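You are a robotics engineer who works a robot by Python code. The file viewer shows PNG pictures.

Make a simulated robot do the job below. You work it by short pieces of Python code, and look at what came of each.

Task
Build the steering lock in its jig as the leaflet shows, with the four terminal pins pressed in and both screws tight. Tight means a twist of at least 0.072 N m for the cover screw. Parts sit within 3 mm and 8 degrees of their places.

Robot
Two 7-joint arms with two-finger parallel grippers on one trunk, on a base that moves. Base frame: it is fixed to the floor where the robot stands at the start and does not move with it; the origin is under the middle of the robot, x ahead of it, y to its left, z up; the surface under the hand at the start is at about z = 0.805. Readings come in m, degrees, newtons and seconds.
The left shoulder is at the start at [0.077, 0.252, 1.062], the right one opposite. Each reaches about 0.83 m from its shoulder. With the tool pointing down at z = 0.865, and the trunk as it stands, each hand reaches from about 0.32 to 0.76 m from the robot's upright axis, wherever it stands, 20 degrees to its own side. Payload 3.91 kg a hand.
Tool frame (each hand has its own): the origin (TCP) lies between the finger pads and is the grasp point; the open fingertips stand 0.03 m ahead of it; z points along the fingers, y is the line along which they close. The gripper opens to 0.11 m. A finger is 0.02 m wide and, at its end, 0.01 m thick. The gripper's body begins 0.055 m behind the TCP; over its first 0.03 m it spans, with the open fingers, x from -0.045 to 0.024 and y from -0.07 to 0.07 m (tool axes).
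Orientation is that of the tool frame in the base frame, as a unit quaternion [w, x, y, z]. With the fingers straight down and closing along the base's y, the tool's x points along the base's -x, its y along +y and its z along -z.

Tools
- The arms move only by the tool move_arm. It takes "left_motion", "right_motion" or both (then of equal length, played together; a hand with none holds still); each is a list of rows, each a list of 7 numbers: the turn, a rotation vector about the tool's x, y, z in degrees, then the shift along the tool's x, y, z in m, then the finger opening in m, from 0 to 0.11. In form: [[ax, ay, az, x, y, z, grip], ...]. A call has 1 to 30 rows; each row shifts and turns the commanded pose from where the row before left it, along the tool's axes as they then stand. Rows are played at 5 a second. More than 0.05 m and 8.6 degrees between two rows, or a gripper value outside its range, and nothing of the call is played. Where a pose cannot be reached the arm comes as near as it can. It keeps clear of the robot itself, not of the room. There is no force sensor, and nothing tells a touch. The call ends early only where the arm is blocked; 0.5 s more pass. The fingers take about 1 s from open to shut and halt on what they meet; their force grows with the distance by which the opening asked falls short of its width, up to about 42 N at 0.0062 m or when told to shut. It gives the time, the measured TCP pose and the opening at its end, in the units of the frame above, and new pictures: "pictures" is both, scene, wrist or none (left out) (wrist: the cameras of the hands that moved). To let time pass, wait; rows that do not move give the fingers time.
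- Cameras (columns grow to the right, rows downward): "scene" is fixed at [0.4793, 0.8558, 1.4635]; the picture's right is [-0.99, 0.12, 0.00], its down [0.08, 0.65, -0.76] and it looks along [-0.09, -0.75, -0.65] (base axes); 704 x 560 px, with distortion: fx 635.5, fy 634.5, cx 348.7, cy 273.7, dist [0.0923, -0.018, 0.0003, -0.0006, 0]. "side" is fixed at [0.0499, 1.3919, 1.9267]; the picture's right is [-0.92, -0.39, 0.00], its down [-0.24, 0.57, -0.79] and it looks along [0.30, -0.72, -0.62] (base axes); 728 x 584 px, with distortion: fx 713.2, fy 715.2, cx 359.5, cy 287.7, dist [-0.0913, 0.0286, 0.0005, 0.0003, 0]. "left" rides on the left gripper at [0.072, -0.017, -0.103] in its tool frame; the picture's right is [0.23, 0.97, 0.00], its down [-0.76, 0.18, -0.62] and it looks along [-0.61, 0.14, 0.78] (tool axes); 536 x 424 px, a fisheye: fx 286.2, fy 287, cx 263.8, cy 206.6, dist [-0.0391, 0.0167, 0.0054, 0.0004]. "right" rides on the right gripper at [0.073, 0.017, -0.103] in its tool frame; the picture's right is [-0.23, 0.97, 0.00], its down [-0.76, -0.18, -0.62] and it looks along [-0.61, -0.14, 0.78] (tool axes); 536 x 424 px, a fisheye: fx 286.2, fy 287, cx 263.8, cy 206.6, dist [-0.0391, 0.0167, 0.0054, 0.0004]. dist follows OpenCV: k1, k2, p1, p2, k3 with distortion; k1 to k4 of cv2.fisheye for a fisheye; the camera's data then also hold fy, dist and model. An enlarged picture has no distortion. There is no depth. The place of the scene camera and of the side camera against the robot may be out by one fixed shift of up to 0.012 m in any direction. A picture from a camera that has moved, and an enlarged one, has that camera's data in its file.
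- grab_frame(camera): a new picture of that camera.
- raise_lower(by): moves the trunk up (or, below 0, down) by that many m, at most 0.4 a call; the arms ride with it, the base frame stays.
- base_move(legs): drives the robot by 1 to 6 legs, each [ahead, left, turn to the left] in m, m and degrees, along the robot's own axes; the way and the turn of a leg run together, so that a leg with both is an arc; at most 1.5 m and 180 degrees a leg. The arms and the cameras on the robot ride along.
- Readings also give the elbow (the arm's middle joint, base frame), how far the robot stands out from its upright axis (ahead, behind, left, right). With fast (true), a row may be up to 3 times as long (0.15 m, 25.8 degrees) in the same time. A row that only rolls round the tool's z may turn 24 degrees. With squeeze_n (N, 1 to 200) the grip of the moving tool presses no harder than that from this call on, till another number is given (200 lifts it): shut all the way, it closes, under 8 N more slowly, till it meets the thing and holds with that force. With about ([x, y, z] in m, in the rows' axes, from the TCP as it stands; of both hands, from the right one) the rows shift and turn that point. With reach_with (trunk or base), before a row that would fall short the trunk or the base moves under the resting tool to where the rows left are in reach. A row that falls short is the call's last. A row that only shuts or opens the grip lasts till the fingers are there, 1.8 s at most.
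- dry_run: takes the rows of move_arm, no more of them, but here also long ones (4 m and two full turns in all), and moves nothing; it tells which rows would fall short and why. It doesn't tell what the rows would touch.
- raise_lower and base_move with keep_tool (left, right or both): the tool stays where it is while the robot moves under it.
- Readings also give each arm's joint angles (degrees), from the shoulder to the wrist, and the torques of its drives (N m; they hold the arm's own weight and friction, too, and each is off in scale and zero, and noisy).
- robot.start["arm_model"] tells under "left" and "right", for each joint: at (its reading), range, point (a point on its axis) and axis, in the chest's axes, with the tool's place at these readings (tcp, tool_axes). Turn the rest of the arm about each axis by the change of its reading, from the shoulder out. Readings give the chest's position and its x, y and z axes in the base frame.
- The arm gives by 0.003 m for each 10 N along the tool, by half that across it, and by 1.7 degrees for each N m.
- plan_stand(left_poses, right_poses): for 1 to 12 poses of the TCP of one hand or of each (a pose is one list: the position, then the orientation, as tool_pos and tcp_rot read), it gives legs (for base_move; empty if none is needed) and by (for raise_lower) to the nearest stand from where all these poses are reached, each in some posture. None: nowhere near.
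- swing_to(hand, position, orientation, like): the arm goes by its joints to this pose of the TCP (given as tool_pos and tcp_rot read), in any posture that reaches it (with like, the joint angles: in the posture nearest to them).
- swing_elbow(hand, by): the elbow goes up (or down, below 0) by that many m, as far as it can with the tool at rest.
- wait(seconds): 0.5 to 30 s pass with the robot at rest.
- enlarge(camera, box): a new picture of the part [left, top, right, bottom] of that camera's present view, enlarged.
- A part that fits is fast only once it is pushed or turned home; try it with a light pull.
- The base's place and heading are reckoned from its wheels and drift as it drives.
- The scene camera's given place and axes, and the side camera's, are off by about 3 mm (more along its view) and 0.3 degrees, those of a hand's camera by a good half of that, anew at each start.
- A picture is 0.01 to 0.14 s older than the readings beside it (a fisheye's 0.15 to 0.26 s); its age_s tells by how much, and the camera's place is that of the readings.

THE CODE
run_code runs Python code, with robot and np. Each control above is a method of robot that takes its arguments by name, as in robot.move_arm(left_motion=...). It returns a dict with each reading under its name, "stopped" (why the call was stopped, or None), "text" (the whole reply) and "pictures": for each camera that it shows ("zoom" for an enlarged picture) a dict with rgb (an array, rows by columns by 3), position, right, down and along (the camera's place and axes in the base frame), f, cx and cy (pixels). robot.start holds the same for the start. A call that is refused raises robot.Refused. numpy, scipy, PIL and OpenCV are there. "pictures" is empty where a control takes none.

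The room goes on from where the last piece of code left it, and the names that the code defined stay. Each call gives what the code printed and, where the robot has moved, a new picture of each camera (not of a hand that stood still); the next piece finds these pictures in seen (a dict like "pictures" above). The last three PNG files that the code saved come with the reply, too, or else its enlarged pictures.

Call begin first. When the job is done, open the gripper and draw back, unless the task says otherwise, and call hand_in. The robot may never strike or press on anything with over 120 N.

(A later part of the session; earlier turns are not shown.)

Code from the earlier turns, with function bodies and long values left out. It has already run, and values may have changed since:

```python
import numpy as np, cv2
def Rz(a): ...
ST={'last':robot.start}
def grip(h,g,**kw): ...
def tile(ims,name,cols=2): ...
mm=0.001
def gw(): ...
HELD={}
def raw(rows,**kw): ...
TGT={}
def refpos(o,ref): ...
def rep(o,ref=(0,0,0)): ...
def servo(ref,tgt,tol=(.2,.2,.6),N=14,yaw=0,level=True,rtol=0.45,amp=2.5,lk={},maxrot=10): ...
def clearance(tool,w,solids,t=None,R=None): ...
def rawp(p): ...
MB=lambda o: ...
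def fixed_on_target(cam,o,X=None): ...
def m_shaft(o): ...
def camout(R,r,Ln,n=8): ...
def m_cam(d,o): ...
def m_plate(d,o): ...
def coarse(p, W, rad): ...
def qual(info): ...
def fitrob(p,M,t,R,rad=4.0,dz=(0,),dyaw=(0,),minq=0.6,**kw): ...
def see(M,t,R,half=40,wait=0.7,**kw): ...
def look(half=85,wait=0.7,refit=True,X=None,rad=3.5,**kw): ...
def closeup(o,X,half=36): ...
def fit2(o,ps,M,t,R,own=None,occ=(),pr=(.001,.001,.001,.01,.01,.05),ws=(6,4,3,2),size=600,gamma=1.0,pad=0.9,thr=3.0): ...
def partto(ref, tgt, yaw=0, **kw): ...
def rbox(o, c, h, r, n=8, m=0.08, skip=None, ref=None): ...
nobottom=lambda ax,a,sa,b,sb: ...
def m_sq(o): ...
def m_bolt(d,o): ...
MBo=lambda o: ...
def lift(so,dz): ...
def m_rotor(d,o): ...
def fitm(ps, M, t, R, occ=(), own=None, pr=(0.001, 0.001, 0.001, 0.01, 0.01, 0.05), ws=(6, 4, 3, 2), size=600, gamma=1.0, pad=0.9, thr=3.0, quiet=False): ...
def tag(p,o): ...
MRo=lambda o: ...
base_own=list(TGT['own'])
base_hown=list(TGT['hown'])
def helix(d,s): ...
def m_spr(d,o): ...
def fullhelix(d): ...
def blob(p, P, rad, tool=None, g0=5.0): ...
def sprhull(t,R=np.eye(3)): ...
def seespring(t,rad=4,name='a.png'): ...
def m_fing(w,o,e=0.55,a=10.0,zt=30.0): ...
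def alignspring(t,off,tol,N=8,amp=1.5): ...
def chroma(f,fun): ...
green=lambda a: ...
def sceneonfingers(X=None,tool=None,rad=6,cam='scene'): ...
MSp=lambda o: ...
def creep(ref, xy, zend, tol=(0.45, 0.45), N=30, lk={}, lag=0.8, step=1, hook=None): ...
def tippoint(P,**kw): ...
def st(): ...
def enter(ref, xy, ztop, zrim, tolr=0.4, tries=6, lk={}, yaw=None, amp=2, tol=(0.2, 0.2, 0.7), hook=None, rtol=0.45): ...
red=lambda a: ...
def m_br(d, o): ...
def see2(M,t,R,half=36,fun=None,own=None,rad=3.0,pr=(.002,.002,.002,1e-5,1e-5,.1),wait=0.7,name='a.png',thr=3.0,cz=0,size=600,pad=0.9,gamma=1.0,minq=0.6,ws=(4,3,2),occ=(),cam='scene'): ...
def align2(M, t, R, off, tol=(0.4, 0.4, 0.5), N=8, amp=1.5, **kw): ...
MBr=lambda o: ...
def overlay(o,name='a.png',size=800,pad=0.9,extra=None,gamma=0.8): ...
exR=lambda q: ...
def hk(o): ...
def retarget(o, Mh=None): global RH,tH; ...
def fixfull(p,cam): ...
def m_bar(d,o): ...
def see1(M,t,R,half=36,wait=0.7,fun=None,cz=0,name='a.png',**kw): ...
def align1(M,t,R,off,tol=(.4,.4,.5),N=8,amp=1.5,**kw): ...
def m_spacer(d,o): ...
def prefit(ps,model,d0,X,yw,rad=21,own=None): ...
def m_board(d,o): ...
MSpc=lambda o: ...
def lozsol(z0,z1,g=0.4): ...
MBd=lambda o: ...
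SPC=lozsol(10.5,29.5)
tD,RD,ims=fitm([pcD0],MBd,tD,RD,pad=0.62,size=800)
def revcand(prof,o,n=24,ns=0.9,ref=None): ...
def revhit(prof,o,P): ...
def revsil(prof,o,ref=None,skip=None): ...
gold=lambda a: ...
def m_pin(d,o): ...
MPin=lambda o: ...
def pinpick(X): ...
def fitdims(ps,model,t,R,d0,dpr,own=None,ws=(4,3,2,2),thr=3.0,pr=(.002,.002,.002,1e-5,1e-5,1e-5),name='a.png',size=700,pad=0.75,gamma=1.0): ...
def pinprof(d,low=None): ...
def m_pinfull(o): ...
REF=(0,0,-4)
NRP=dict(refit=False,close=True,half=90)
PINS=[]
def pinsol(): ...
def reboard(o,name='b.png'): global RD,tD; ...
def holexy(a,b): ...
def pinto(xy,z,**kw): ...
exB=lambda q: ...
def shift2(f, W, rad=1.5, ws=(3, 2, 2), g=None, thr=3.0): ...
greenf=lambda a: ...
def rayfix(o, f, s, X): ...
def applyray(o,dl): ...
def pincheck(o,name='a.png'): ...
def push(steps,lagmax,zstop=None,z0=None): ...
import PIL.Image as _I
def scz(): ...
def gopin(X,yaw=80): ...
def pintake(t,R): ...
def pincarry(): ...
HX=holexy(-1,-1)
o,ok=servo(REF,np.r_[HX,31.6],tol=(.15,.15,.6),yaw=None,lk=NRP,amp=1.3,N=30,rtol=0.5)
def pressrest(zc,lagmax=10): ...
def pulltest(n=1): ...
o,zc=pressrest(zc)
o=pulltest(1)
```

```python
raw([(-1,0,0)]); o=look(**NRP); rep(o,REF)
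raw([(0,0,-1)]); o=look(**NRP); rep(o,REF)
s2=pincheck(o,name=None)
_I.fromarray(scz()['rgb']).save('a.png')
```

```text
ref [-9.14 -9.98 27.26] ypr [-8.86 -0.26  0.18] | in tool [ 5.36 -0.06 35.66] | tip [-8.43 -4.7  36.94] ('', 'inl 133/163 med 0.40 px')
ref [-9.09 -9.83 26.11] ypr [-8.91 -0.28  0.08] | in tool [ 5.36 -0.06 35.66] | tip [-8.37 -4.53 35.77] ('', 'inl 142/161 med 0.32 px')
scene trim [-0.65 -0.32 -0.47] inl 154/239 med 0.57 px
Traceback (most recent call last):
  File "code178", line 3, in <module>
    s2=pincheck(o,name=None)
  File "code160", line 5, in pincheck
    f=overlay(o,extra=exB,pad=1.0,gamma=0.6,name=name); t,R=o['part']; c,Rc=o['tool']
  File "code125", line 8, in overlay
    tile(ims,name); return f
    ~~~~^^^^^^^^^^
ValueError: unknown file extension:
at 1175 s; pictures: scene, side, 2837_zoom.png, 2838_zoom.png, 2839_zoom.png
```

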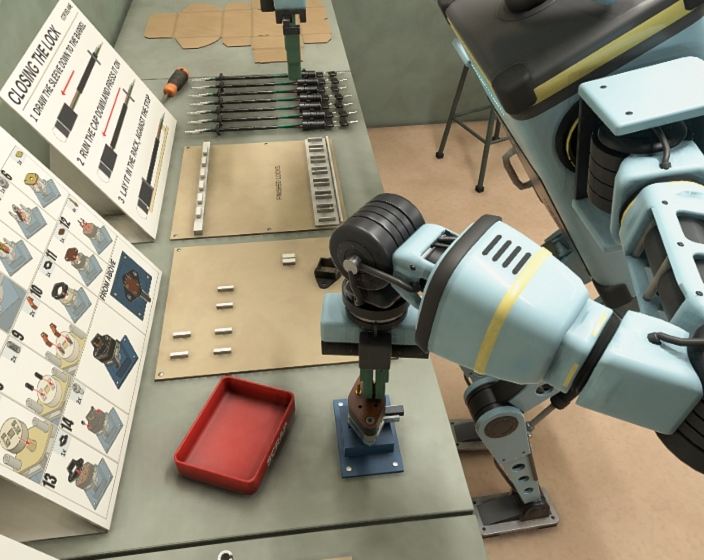

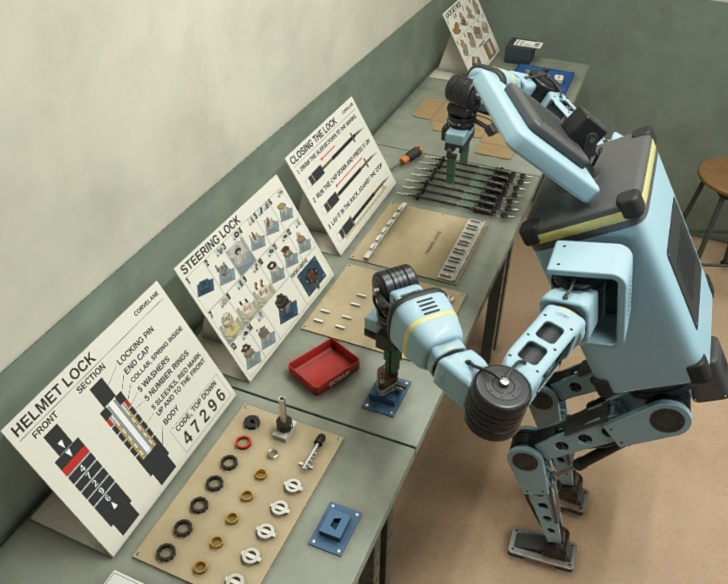

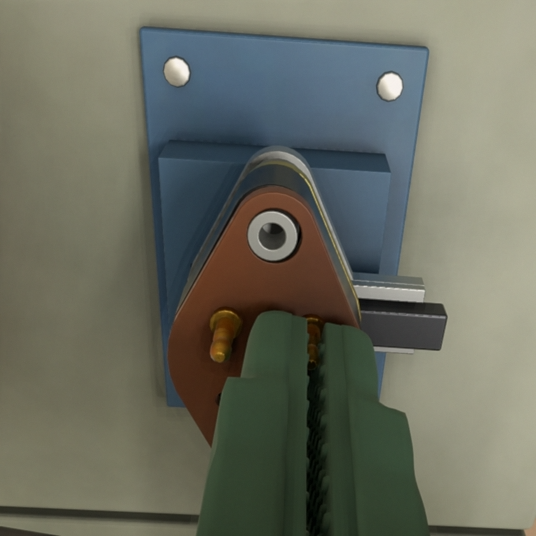

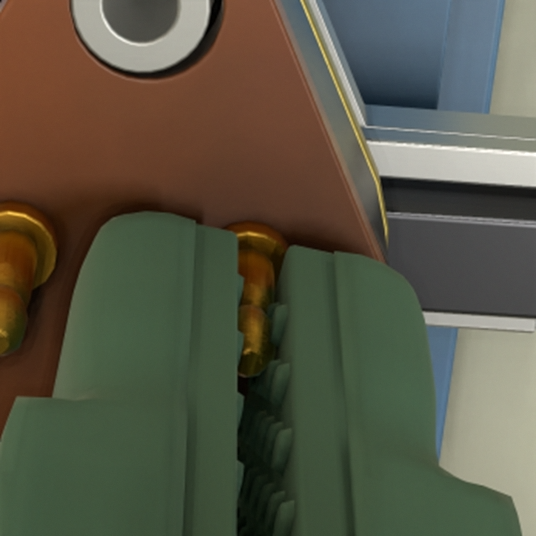

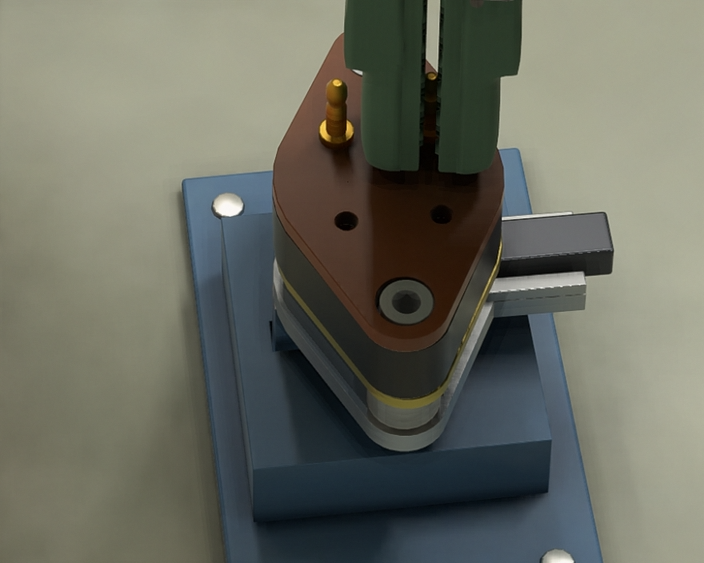

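```python
def pinfree():
    grip('left',0.006); print('opening',gw())
    PINS.append(tuple(HX)); HELD.clear()
    TGT['own']=base_own+SPC+pinsol(); TGT['hown']=base_hown+SPC+pinsol()
    raw([(0,0,2)]*6+[(0,0,4)]*4)
    grip('left',0.05)
    o=look(half=90); rep(o)
    reboard(o)
    o=look(half=90,wait=0); pc=tag(closeup(o,tD,66),o); f,Wt=fixed_on_target('scene',o); tag(f,o); out=[]
    for i,xy in enumerate(PINS):
        t,R,ims=fitm([pc,f],MPin,TGT['t']+TGT['R']@np.r_[xy,30.2]*mm,TGT['R'],pr=(.002,.002,.002,.03,.03,1e-5),pad=1.0,size=400); out+=ims
    tile(out,'a.png',4)
pinfree()
```

```text
left t 1175.4 pos [0.3988 0.3947 0.9049] yaw/tilt/roll [79.86 -0.    0.  ] grip 0.0065 meas-cmd mm [ 0.2 -0.4 -0.4] rot [ 0.    0.   -0.14]
opening 0.0065
left t 1178.6 pos [0.3982 0.3951 0.932 ] yaw/tilt/roll [79.86 -0.    0.  ] grip 0.0503 meas-cmd mm [-0.4 -0.  -1.3] rot [ 0.    0.   -0.14]
tip [-9.55 -4.22 63.8 ] ('', 'inl 240/285 med 0.33 px')
housing in jig [ 0.48 -0.15 17.1 ] [-0.9  0.   0. ] inl 161/169 med 0.16 px
scene trim [ 0.12 -0.02 -0.21] inl 150/200 med 0.28 px
fitm at [-0.05 -0.04 30.02] ypr [-0.02 -0.   -0.  ] inl 202/234 med 0.31 px [114, 120]
scene trim [ 0.1  -0.16 -0.39] inl 259/319 med 0.29 px
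fitm at [ 8.93 -9.93 30.47] ypr [-0.    0.16 -0.61] inl 91/114 med 0.46 px [53, 61]
fitm at [-9.12 -9.38 30.9 ] ypr [-0.01 -0.33  2.3 ] inl 77/112 med 0.38 px [51, 61]
at 1179 s; pictures: scene, left, side, b.png, a.png
```

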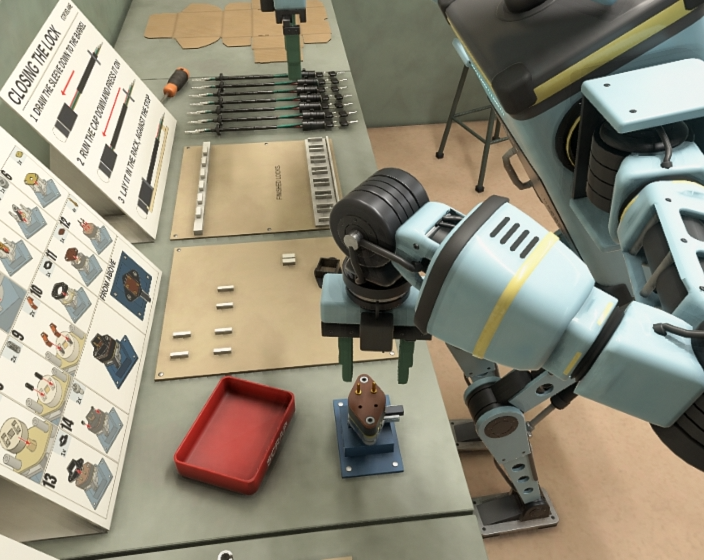

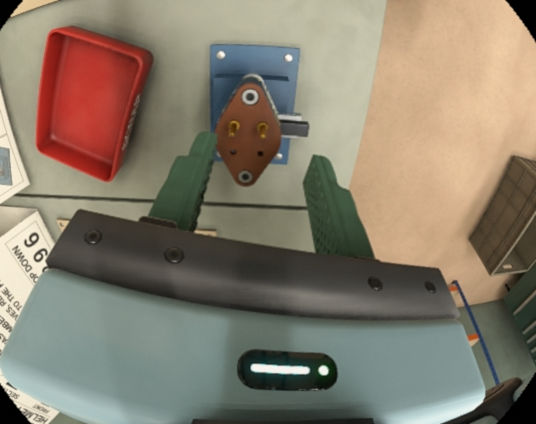

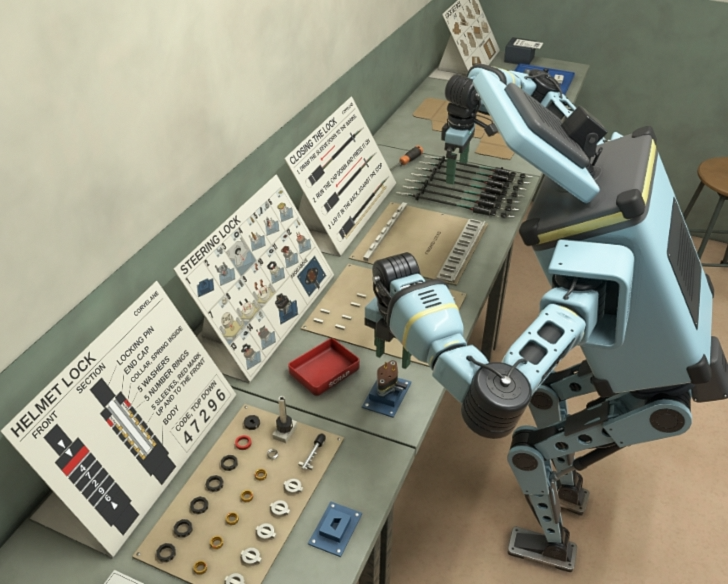

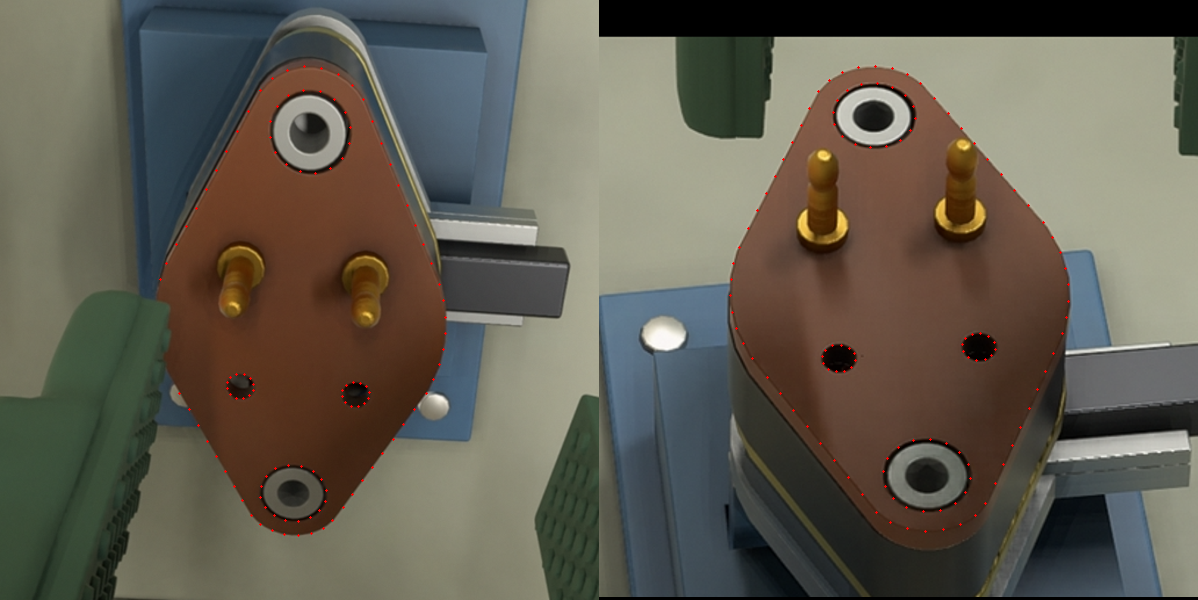

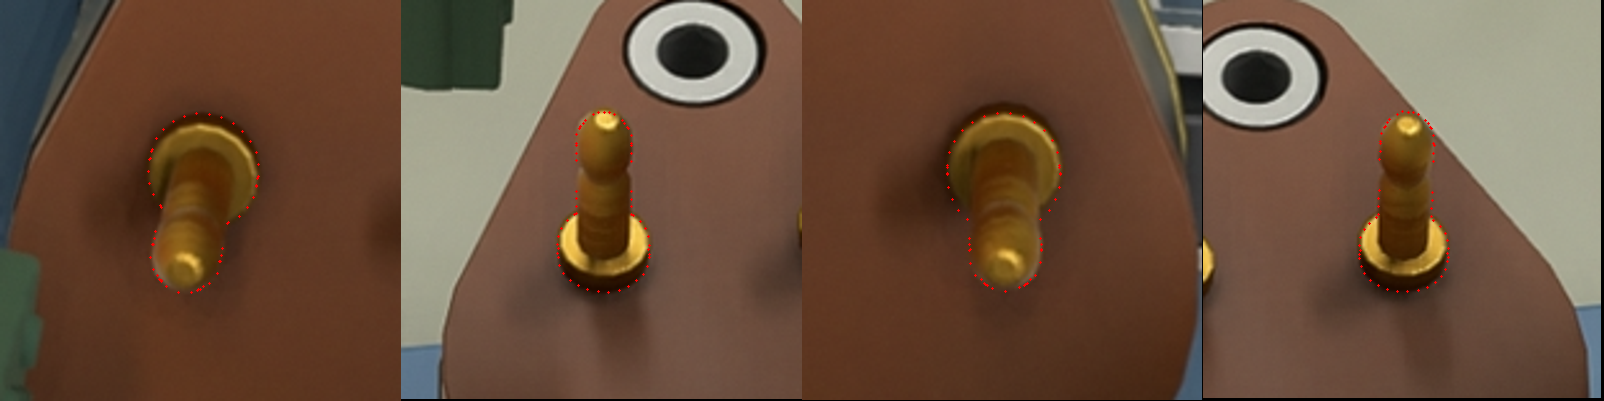

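```python
X3=np.array([0.3762,0.182,0.811])
RPK=Rz(-13)
gopin(X3,77)
t,R,ps=pinpick(X3); tP,RP=t,R
print(ST['last']['left_joint angles'])
```

```text
left t 1183.5 pos [0.3759 0.1873 0.8732] yaw/tilt/roll [77.09  0.07  0.09] grip 0.0145 meas-cmd mm [-1.4  0.4 -1.8] rot [0.09 0.07 0.09]
[114.1, 49.9, -82.3, 133.7, 87.7, -94.8, 160.3]
part [0.3768 0.1813 0.8108] ypr [-13.   0.   0.] tip-part [ 0.57  5.56 34.19] inl 81/113 med 0.47 px [51, 62] fingers 16/16 
left t 1185.4 pos [0.3784 0.1858 0.8596] yaw/tilt/roll [77.09 -0.    0.  ] grip 0.0099 meas-cmd mm [ 0.5 -0.4 -0.7] rot [0.   0.   0.09]
part [0.3763 0.1816 0.8101] ypr [-13.   0.   0.] tip-part [ 1.58  4.61 20.25] inl 90/115 med 0.54 px [53, 62] fingers 13/16 
part [0.376  0.1816 0.8107] ypr [-13.   0.  -0.] tip-part [ 1.6   4.63 19.19] inl 87/115 med 0.57 px [53, 62] fingers 14/16 
part [0.3761 0.182  0.8111] ypr [-13.   0.  -0.] tip-part [1.47 4.2  5.8 ] inl 91/109 med 0.44 px [53, 56] fingers 13/16 
part [0.3767 0.1828 0.8109] ypr [-13.   0.  -0.] tip-part [0.72 3.75 6.34] inl 93/111 med 0.44 px [47, 64] fingers 14/16 
part [0.3761 0.1827 0.8109] ypr [-13.   0.  -0.] tip-part [1.45 4.88 6.33] inl 91/111 med 0.44 px [53, 58] fingers 13/16 
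part [0.3758 0.1827 0.8119] ypr [-13.   0.  -0.] tip-part [1.53 4.87 5.37] inl 86/106 med 0.42 px [53, 53] fingers 13/16 
part [0.3766 0.1827 0.8119] ypr [-13.   0.  -0.] tip-part [0.55 4.96 6.42] inl 87/107 med 0.41 px [45, 62] fingers 16/16 
part [0.3758 0.1821 0.8108] ypr [-13.  -0.  -0.] tip-part [1.65 5.48 7.44] inl 93/113 med 0.48 px [55, 58] fingers 14/16 
part [0.376  0.1813 0.8109] ypr [-13.  -0.  -0.] tip-part [1.2  6.   6.37] inl 93/113 med 0.49 px [55, 58] fingers 13/16 
part [0.376  0.1813 0.8109] ypr [-13.  -0.  -0.] tip-part [1.07 4.98 6.39] inl 92/111 med 0.44 px [47, 64] fingers 12/16 
part [0.376  0.1812 0.8109] ypr [-13.    -0.33  -0.38] tip-part [1.04 5.04 6.42] inl 97/115 med 0.39 px [53, 62] fingers 12/16 
[110.7, 49.9, -84.1, 133.3, 82.9, -93.0, 159.8]
at 1199 s; pictures: scene, left, side, a.png
```

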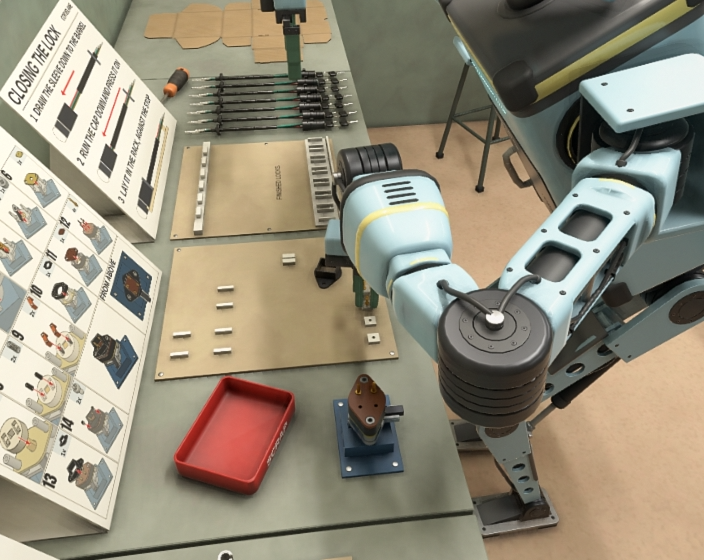

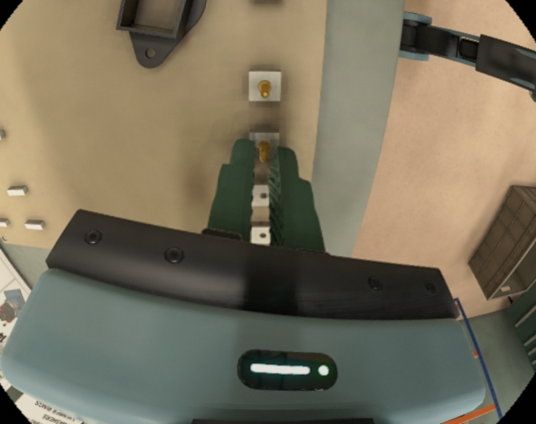

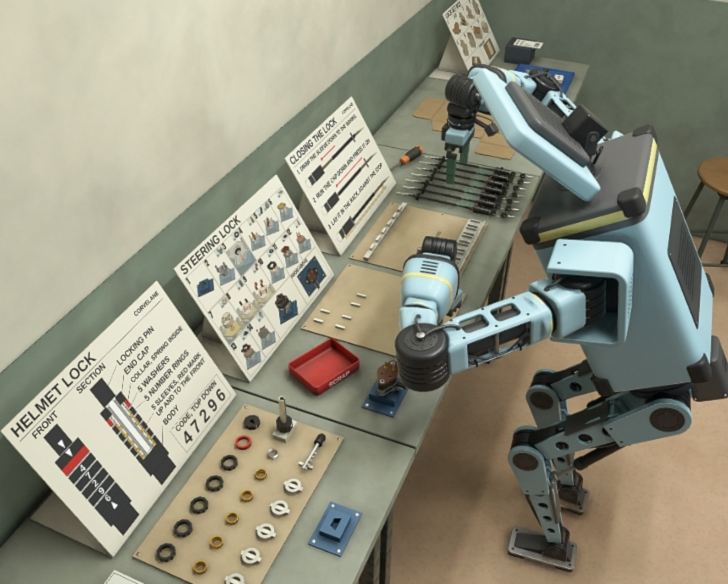

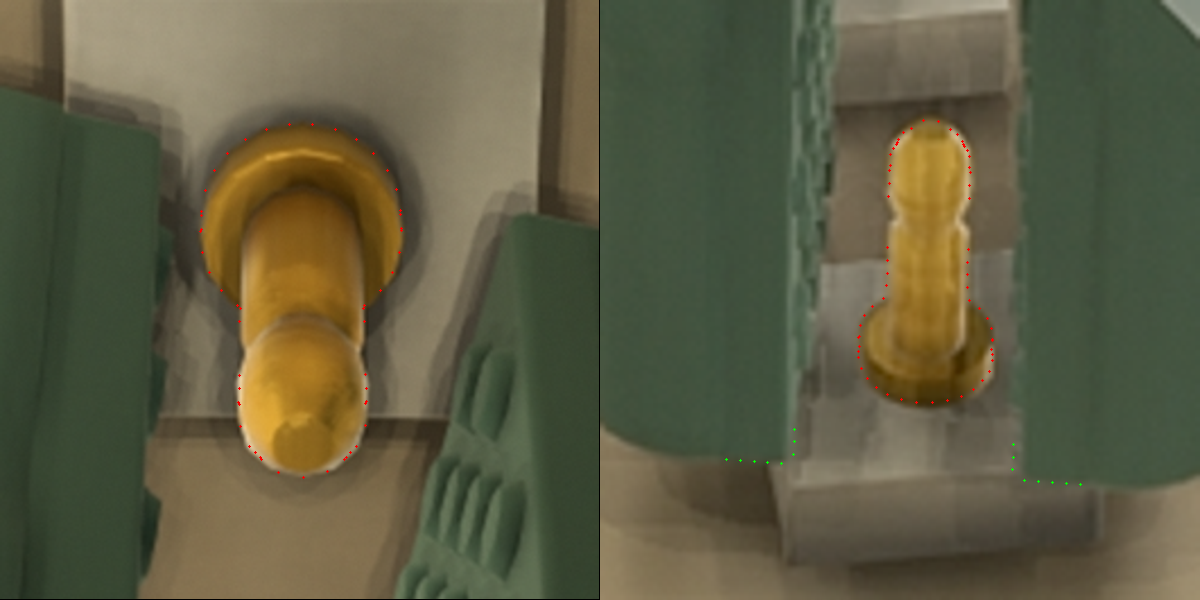

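```python
pintake(tP,RP)
```

```text
in tool [ 5.1  -0.   36.39]
left t 1199.6 pos [0.3766 0.1868 0.8485] yaw/tilt/roll [77.09 -0.    0.  ] grip 0.0024 meas-cmd mm [-0.5  0.5  1.2] rot [0.   0.   0.09]
opening 0.0024
opening 0.0024
at 1203 s; pictures: scene, left, side, a.png
```

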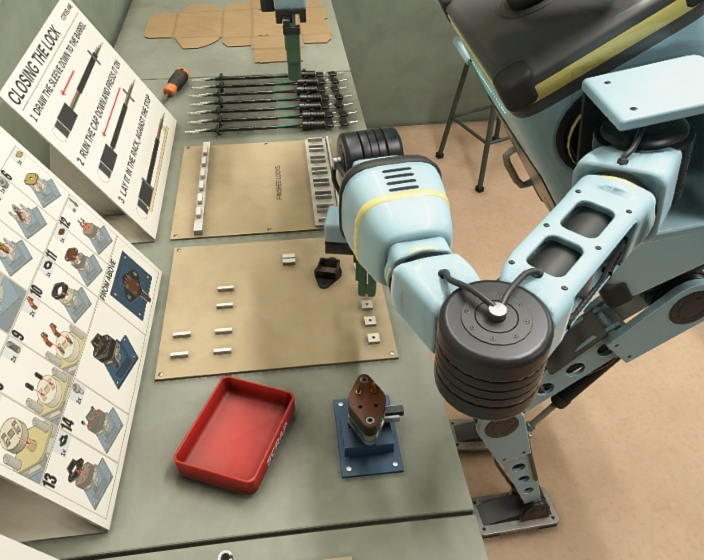

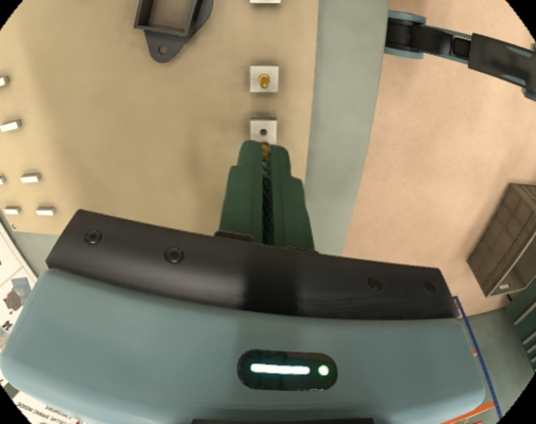

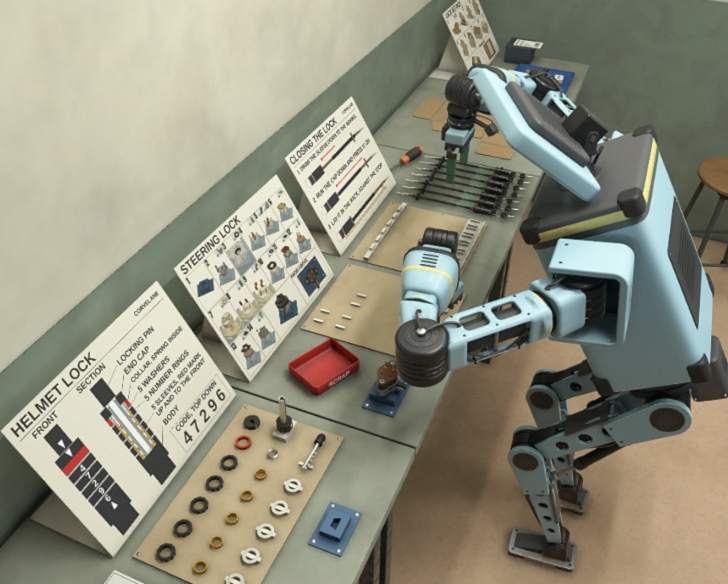

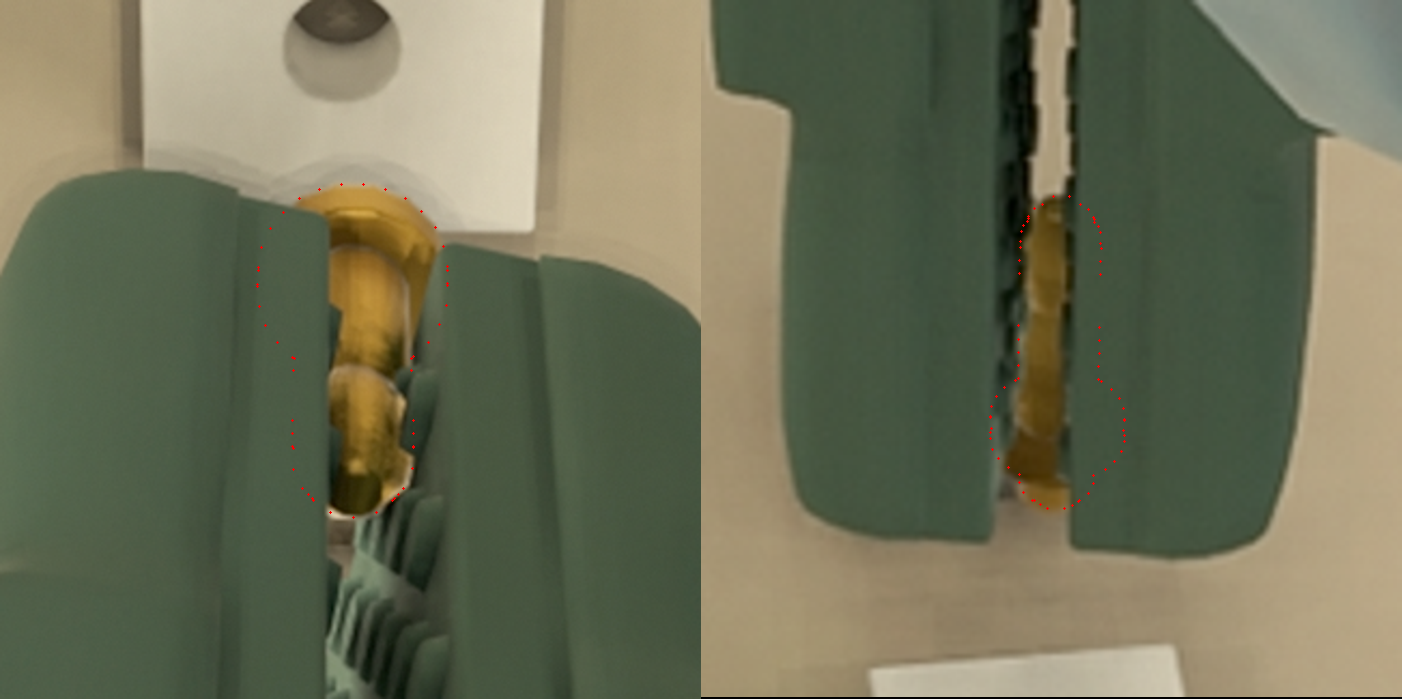

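```python
o=pincarry()
HX=holexy(1,1); print(HX)
pinto(HX,50,step=0.008,quiet=True); o=look(**NRP); rep(o,REF)
applyray(o,0.72)
pinto(HX,40,step=0.005,quiet=True); o=look(**NRP); rep(o,REF)
print('clear',clearance((o['tool'][0]-[0,0,0.014],o['tool'][1]),gw(),[('c',*q,2.1,30,46) for q in PINS]))
pinto(HX,34,step=0.003,quiet=True); o=look(**NRP); rep(o,REF); s2=pincheck(o)
print(ST['last']['left_joint angles'])
```

```text
left t 1207.4 pos [0.4077 0.4126 0.9357] yaw/tilt/roll [80.18  0.07  0.09] grip 0.0024 meas-cmd mm [-1.   0.  -0.2] rot [0.09 0.07 0.18]
ref [-0.92  8.74 57.29] ypr [-8.57  0.06  0.07] | in tool [ 5.1  -0.   36.39] | tip [-0.16 13.76 67.69] ('', 'inl 203/228 med 0.21 px')
housing in jig [ 0.52 -0.24 17.1 ] [-1.03  0.    0.  ] inl 131/141 med 0.15 px
scene trim [ 0.18 -0.28 -0.47] inl 114/160 med 0.33 px
fitm at [-0.12  0.02 30.11] ypr [-0.07 -0.   -0.  ] inl 155/171 med 0.30 px [87, 84]
[ 8.8938 10.0054]
ref [ 9.78  9.4  49.48] ypr [-8.47  0.05  0.15] | in tool [ 5.1  -0.   36.39] | tip [10.53 14.41 59.88] ('', 'inl 202/220 med 0.19 px')
ref [ 9.75 10.1  40.  ] ypr [-8.46  0.06  0.15] | in tool [ 5.41 -0.07 35.74] | tip [10.48 15.44 49.76] ('', 'inl 196/213 med 0.22 px')
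clear [13.2, 16.1]
ref [ 8.57 10.29 34.61] ypr [-8.43  0.07  0.14] | in tool [ 5.41 -0.07 35.74] | tip [ 9.29 15.62 44.36] ('', 'inl 184/206 med 0.22 px')
scene trim [ 0.19 -0.07 -0.14] inl 170/219 med 0.36 px
scene: fingers [ 0.02 -0.52] inl 14/16 med 0.18 px pin top [0.08 0.17] inl 14/16 med 0.35 px
[112.1, 80.8, -72.4, 118.5, 92.3, -97.7, 117.7]
at 1213 s; pictures: scene, left, side, b.png, a.png
```

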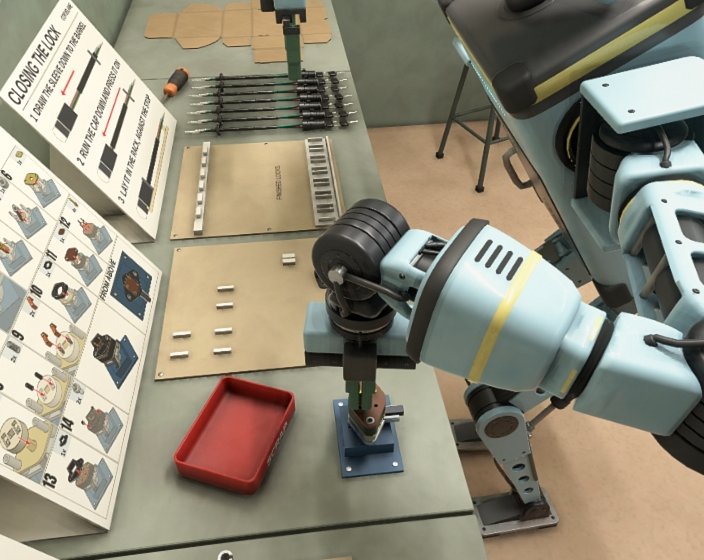

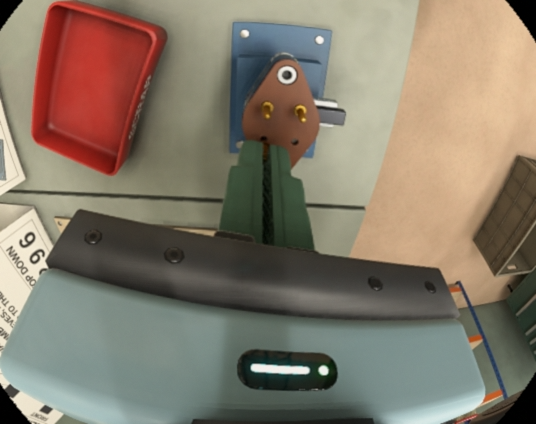

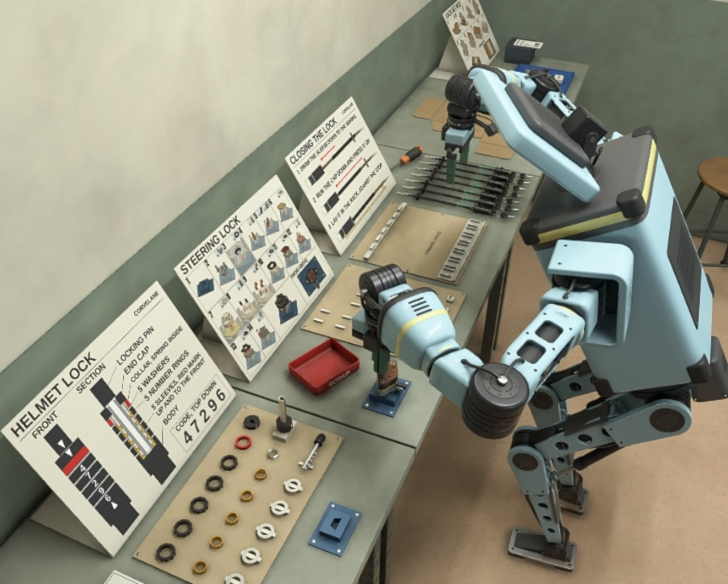

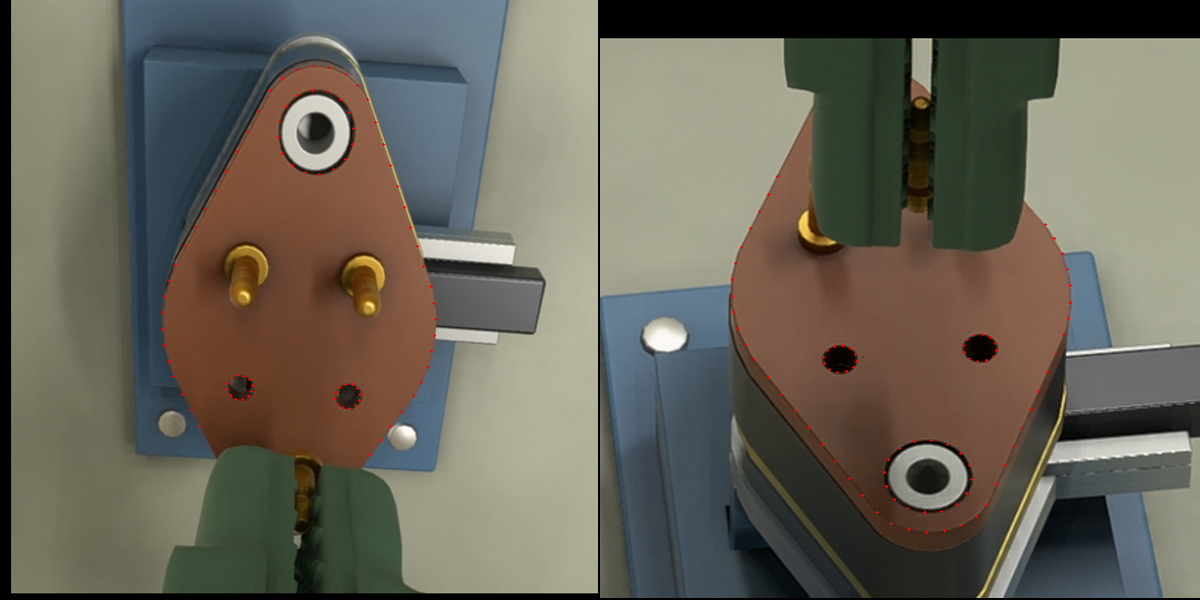

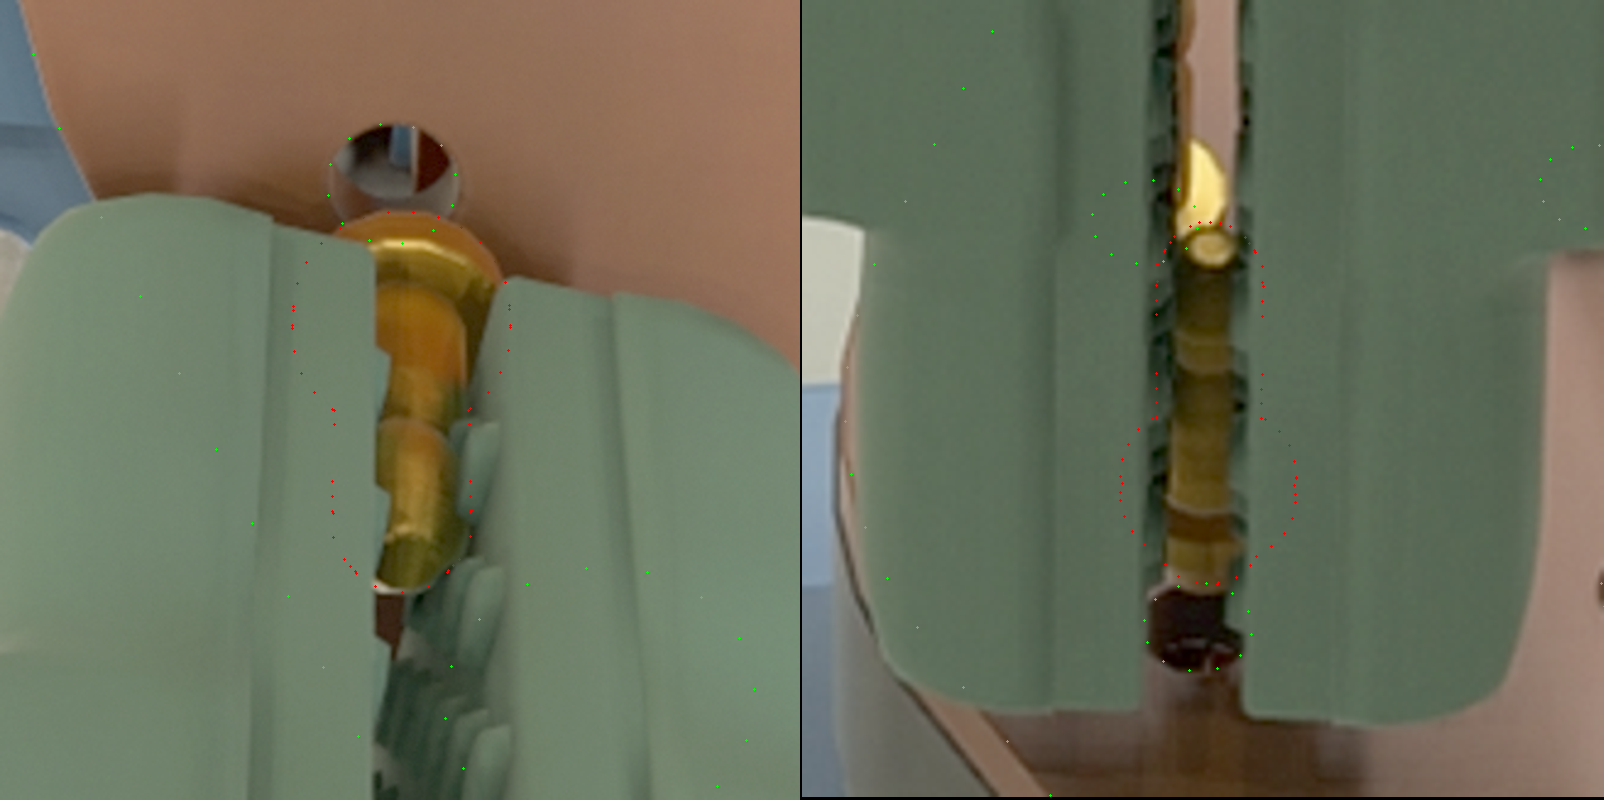

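```python
o,ok=servo(REF,np.r_[HX,31.6],tol=(.15,.15,.6),yaw=None,lk=NRP,amp=1.4,N=30,rtol=0.5); print(ok)
if ok:
    o,zc=push([1]*8,2.0)
s2=pincheck(o)
```

```text
0 err [-0.31  0.23  3.01] rot [ 0.15  0.07 -0.  ] ('', 'inl 185/207 med 0.28 px')
1 err [-0.38  0.26 -0.68] rot [ 0.17  0.03 -0.  ] ('', 'inl 184/197 med 0.21 px')
2 err [-0.89 -0.15 -0.23] rot [ 0.15  0.04 -0.  ] ('', 'inl 185/199 med 0.22 px')
3 err [ 0.76 -0.5   0.81] rot [ 0.17  0.03 -0.  ] ('', 'inl 185/198 med 0.19 px')
4 err [ 0.06 -0.34 -0.31] rot [ 0.17  0.03 -0.  ] ('', 'inl 180/197 med 0.24 px')
5 err [ 0.06 -0.31 -0.36] rot [ 0.17  0.05 -0.  ] ('', 'inl 181/197 med 0.25 px')
6 err [-0.04 -0.75 -0.34] rot [ 0.15  0.03 -0.  ] ('', 'inl 180/193 med 0.22 px')
7 err [-0.04  0.37 -0.53] rot [ 0.15  0.05 -0.  ] ('', 'inl 183/198 med 0.29 px')
8 err [ 0.    0.3  -0.38] rot [ 0.16  0.03 -0.  ] ('', 'inl 186/200 med 0.22 px')
9 err [ 0.    0.3  -0.39] rot [ 0.17  0.03 -0.  ] ('', 'inl 187/199 med 0.21 px')
10 err [-0.13 -0.68 -0.5 ] rot [ 0.15  0.04 -0.  ] ('', 'inl 179/193 med 0.24 px')
11 err [-0.04 -0.14 -0.41] rot [ 0.14  0.02 -0.  ] ('', 'inl 185/198 med 0.24 px')
True
ref [ 8.79  9.9  30.08] err [-0.1  -0.11] lag -0.04 ypr [-8.43  0.07  0.15] [10.34  2.95  8.09 -0.99  0.11  0.   -0.15] 176/193 
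ref [ 8.79  9.9  29.18] err [-0.1  -0.11] lag 0.06 ypr [-8.46  0.05  0.17] [10.27  2.62  8.07 -0.82  0.07 -0.02 -0.12] 178/191 
ref [ 8.72  9.97 28.08] err [-0.17 -0.03] lag -0.04 ypr [-8.43  0.07  0.16] [10.41  2.86  7.95 -0.81  0.07 -0.02 -0.15] 177/191 
ref [ 8.7  10.   27.07] err [-0.19 -0.01] lag -0.05 ypr [-8.45  0.07  0.15] [10.29  3.12  7.8  -1.15  0.09  0.   -0.13] 180/191 
ref [ 8.82  9.91 26.76] err [-0.08 -0.09] lag 0.64 ypr [-8.44  0.03  0.12] [ 9.32  2.73  7.34 -0.53  0.14 -0.08 -0.16] 174/189 
ref [ 8.82  9.91 26.77] err [-0.08 -0.1 ] lag 1.65 ypr [-8.45  0.05  0.11] [ 9.43  2.46  7.14 -0.74  0.15 -0.11 -0.13] 170/190 
ref [ 8.85  9.88 26.84] err [-0.04 -0.12] lag 2.72 ypr [-8.45  0.01  0.13] [ 8.48  2.36  6.23 -0.8   0.2   0.06 -0.13] 176/190 
scene trim [ 0.19 -0.27 -0.43] inl 142/186 med 0.37 px
scene: fingers [-0.1  -0.41] inl 15/16 med 0.22 px pin top [-0.03  0.3 ] inl 14/16 med 0.17 px
at 1237 s; pictures: scene, left, side, a.png
```

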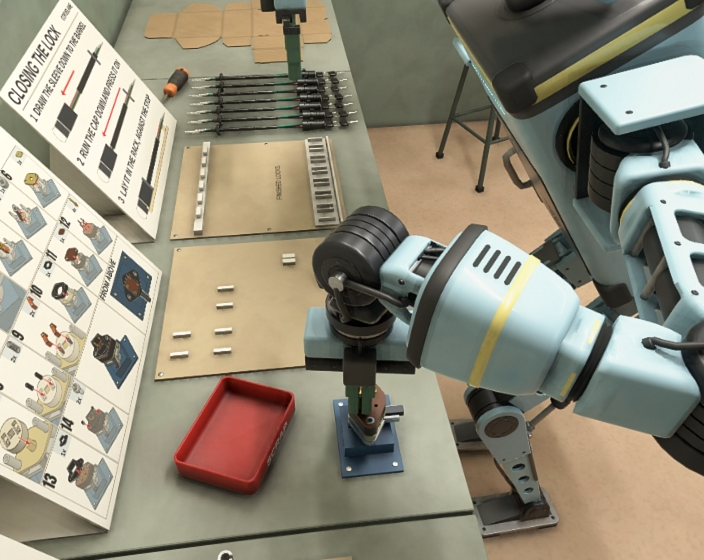

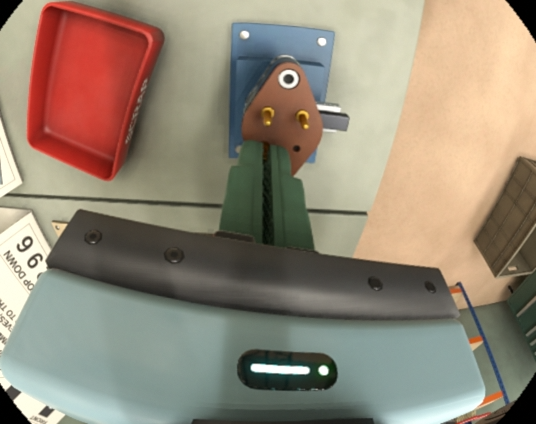

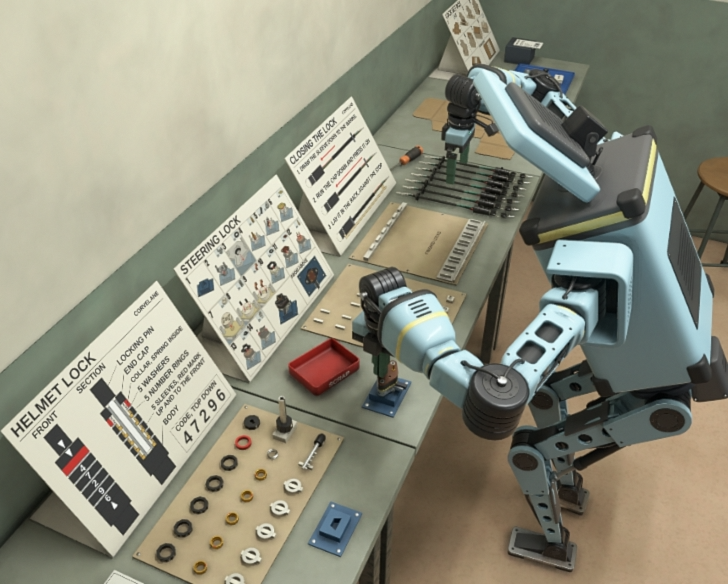

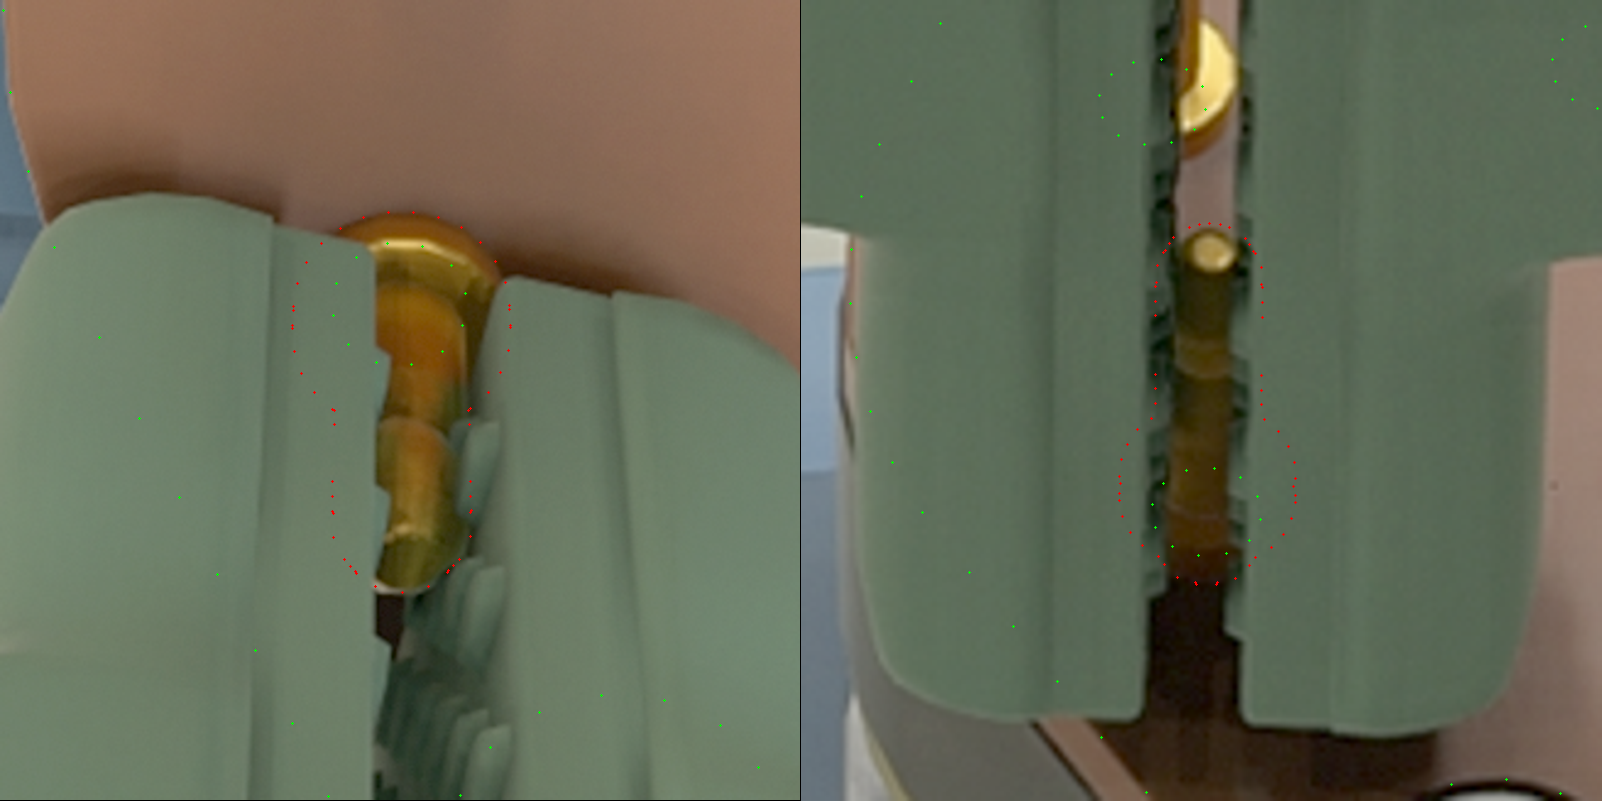

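```python
o,zc=pressrest(zc)
o=pulltest(1)
```

```text
ref [ 8.96  9.88 26.84] err [ 0.06 -0.12] lag 4.72 ypr [-8.5  -0.19  0.15] [ 7.21  2.98  5.01 -1.02 -0.17 -0.12 -0.14] 176/190 
ref [ 8.98  9.92 26.76] err [ 0.08 -0.09] lag 6.64 ypr [-8.43 -0.29  0.19] [ 5.86  1.56  3.69 -0.49  0.13  0.18 -0.1 ] 180/191 
ref [ 9.03  9.93 26.7 ] err [ 0.13 -0.08] lag 8.58 ypr [-8.48 -0.44  0.17] [ 3.67  2.37  1.67 -0.97 -0.18  0.15 -0.15] 178/191 
ref [ 9.04  9.98 26.59] err [ 0.15 -0.03] lag 10.47 ypr [-8.42 -0.5   0.19] [ 3.13  1.98  1.   -1.04 -0.24  0.2  -0.14] 172/191 
unloaded: ref [ 8.9   9.92 26.92] err [ 0.01 -0.08] lag 0.80
pull [ 8.82 10.   26.67] [ 8.8   9.94 26.74] ('', 'inl 173/190 med 0.28 px')
at 1245 s; pictures: scene, side, a.png
```

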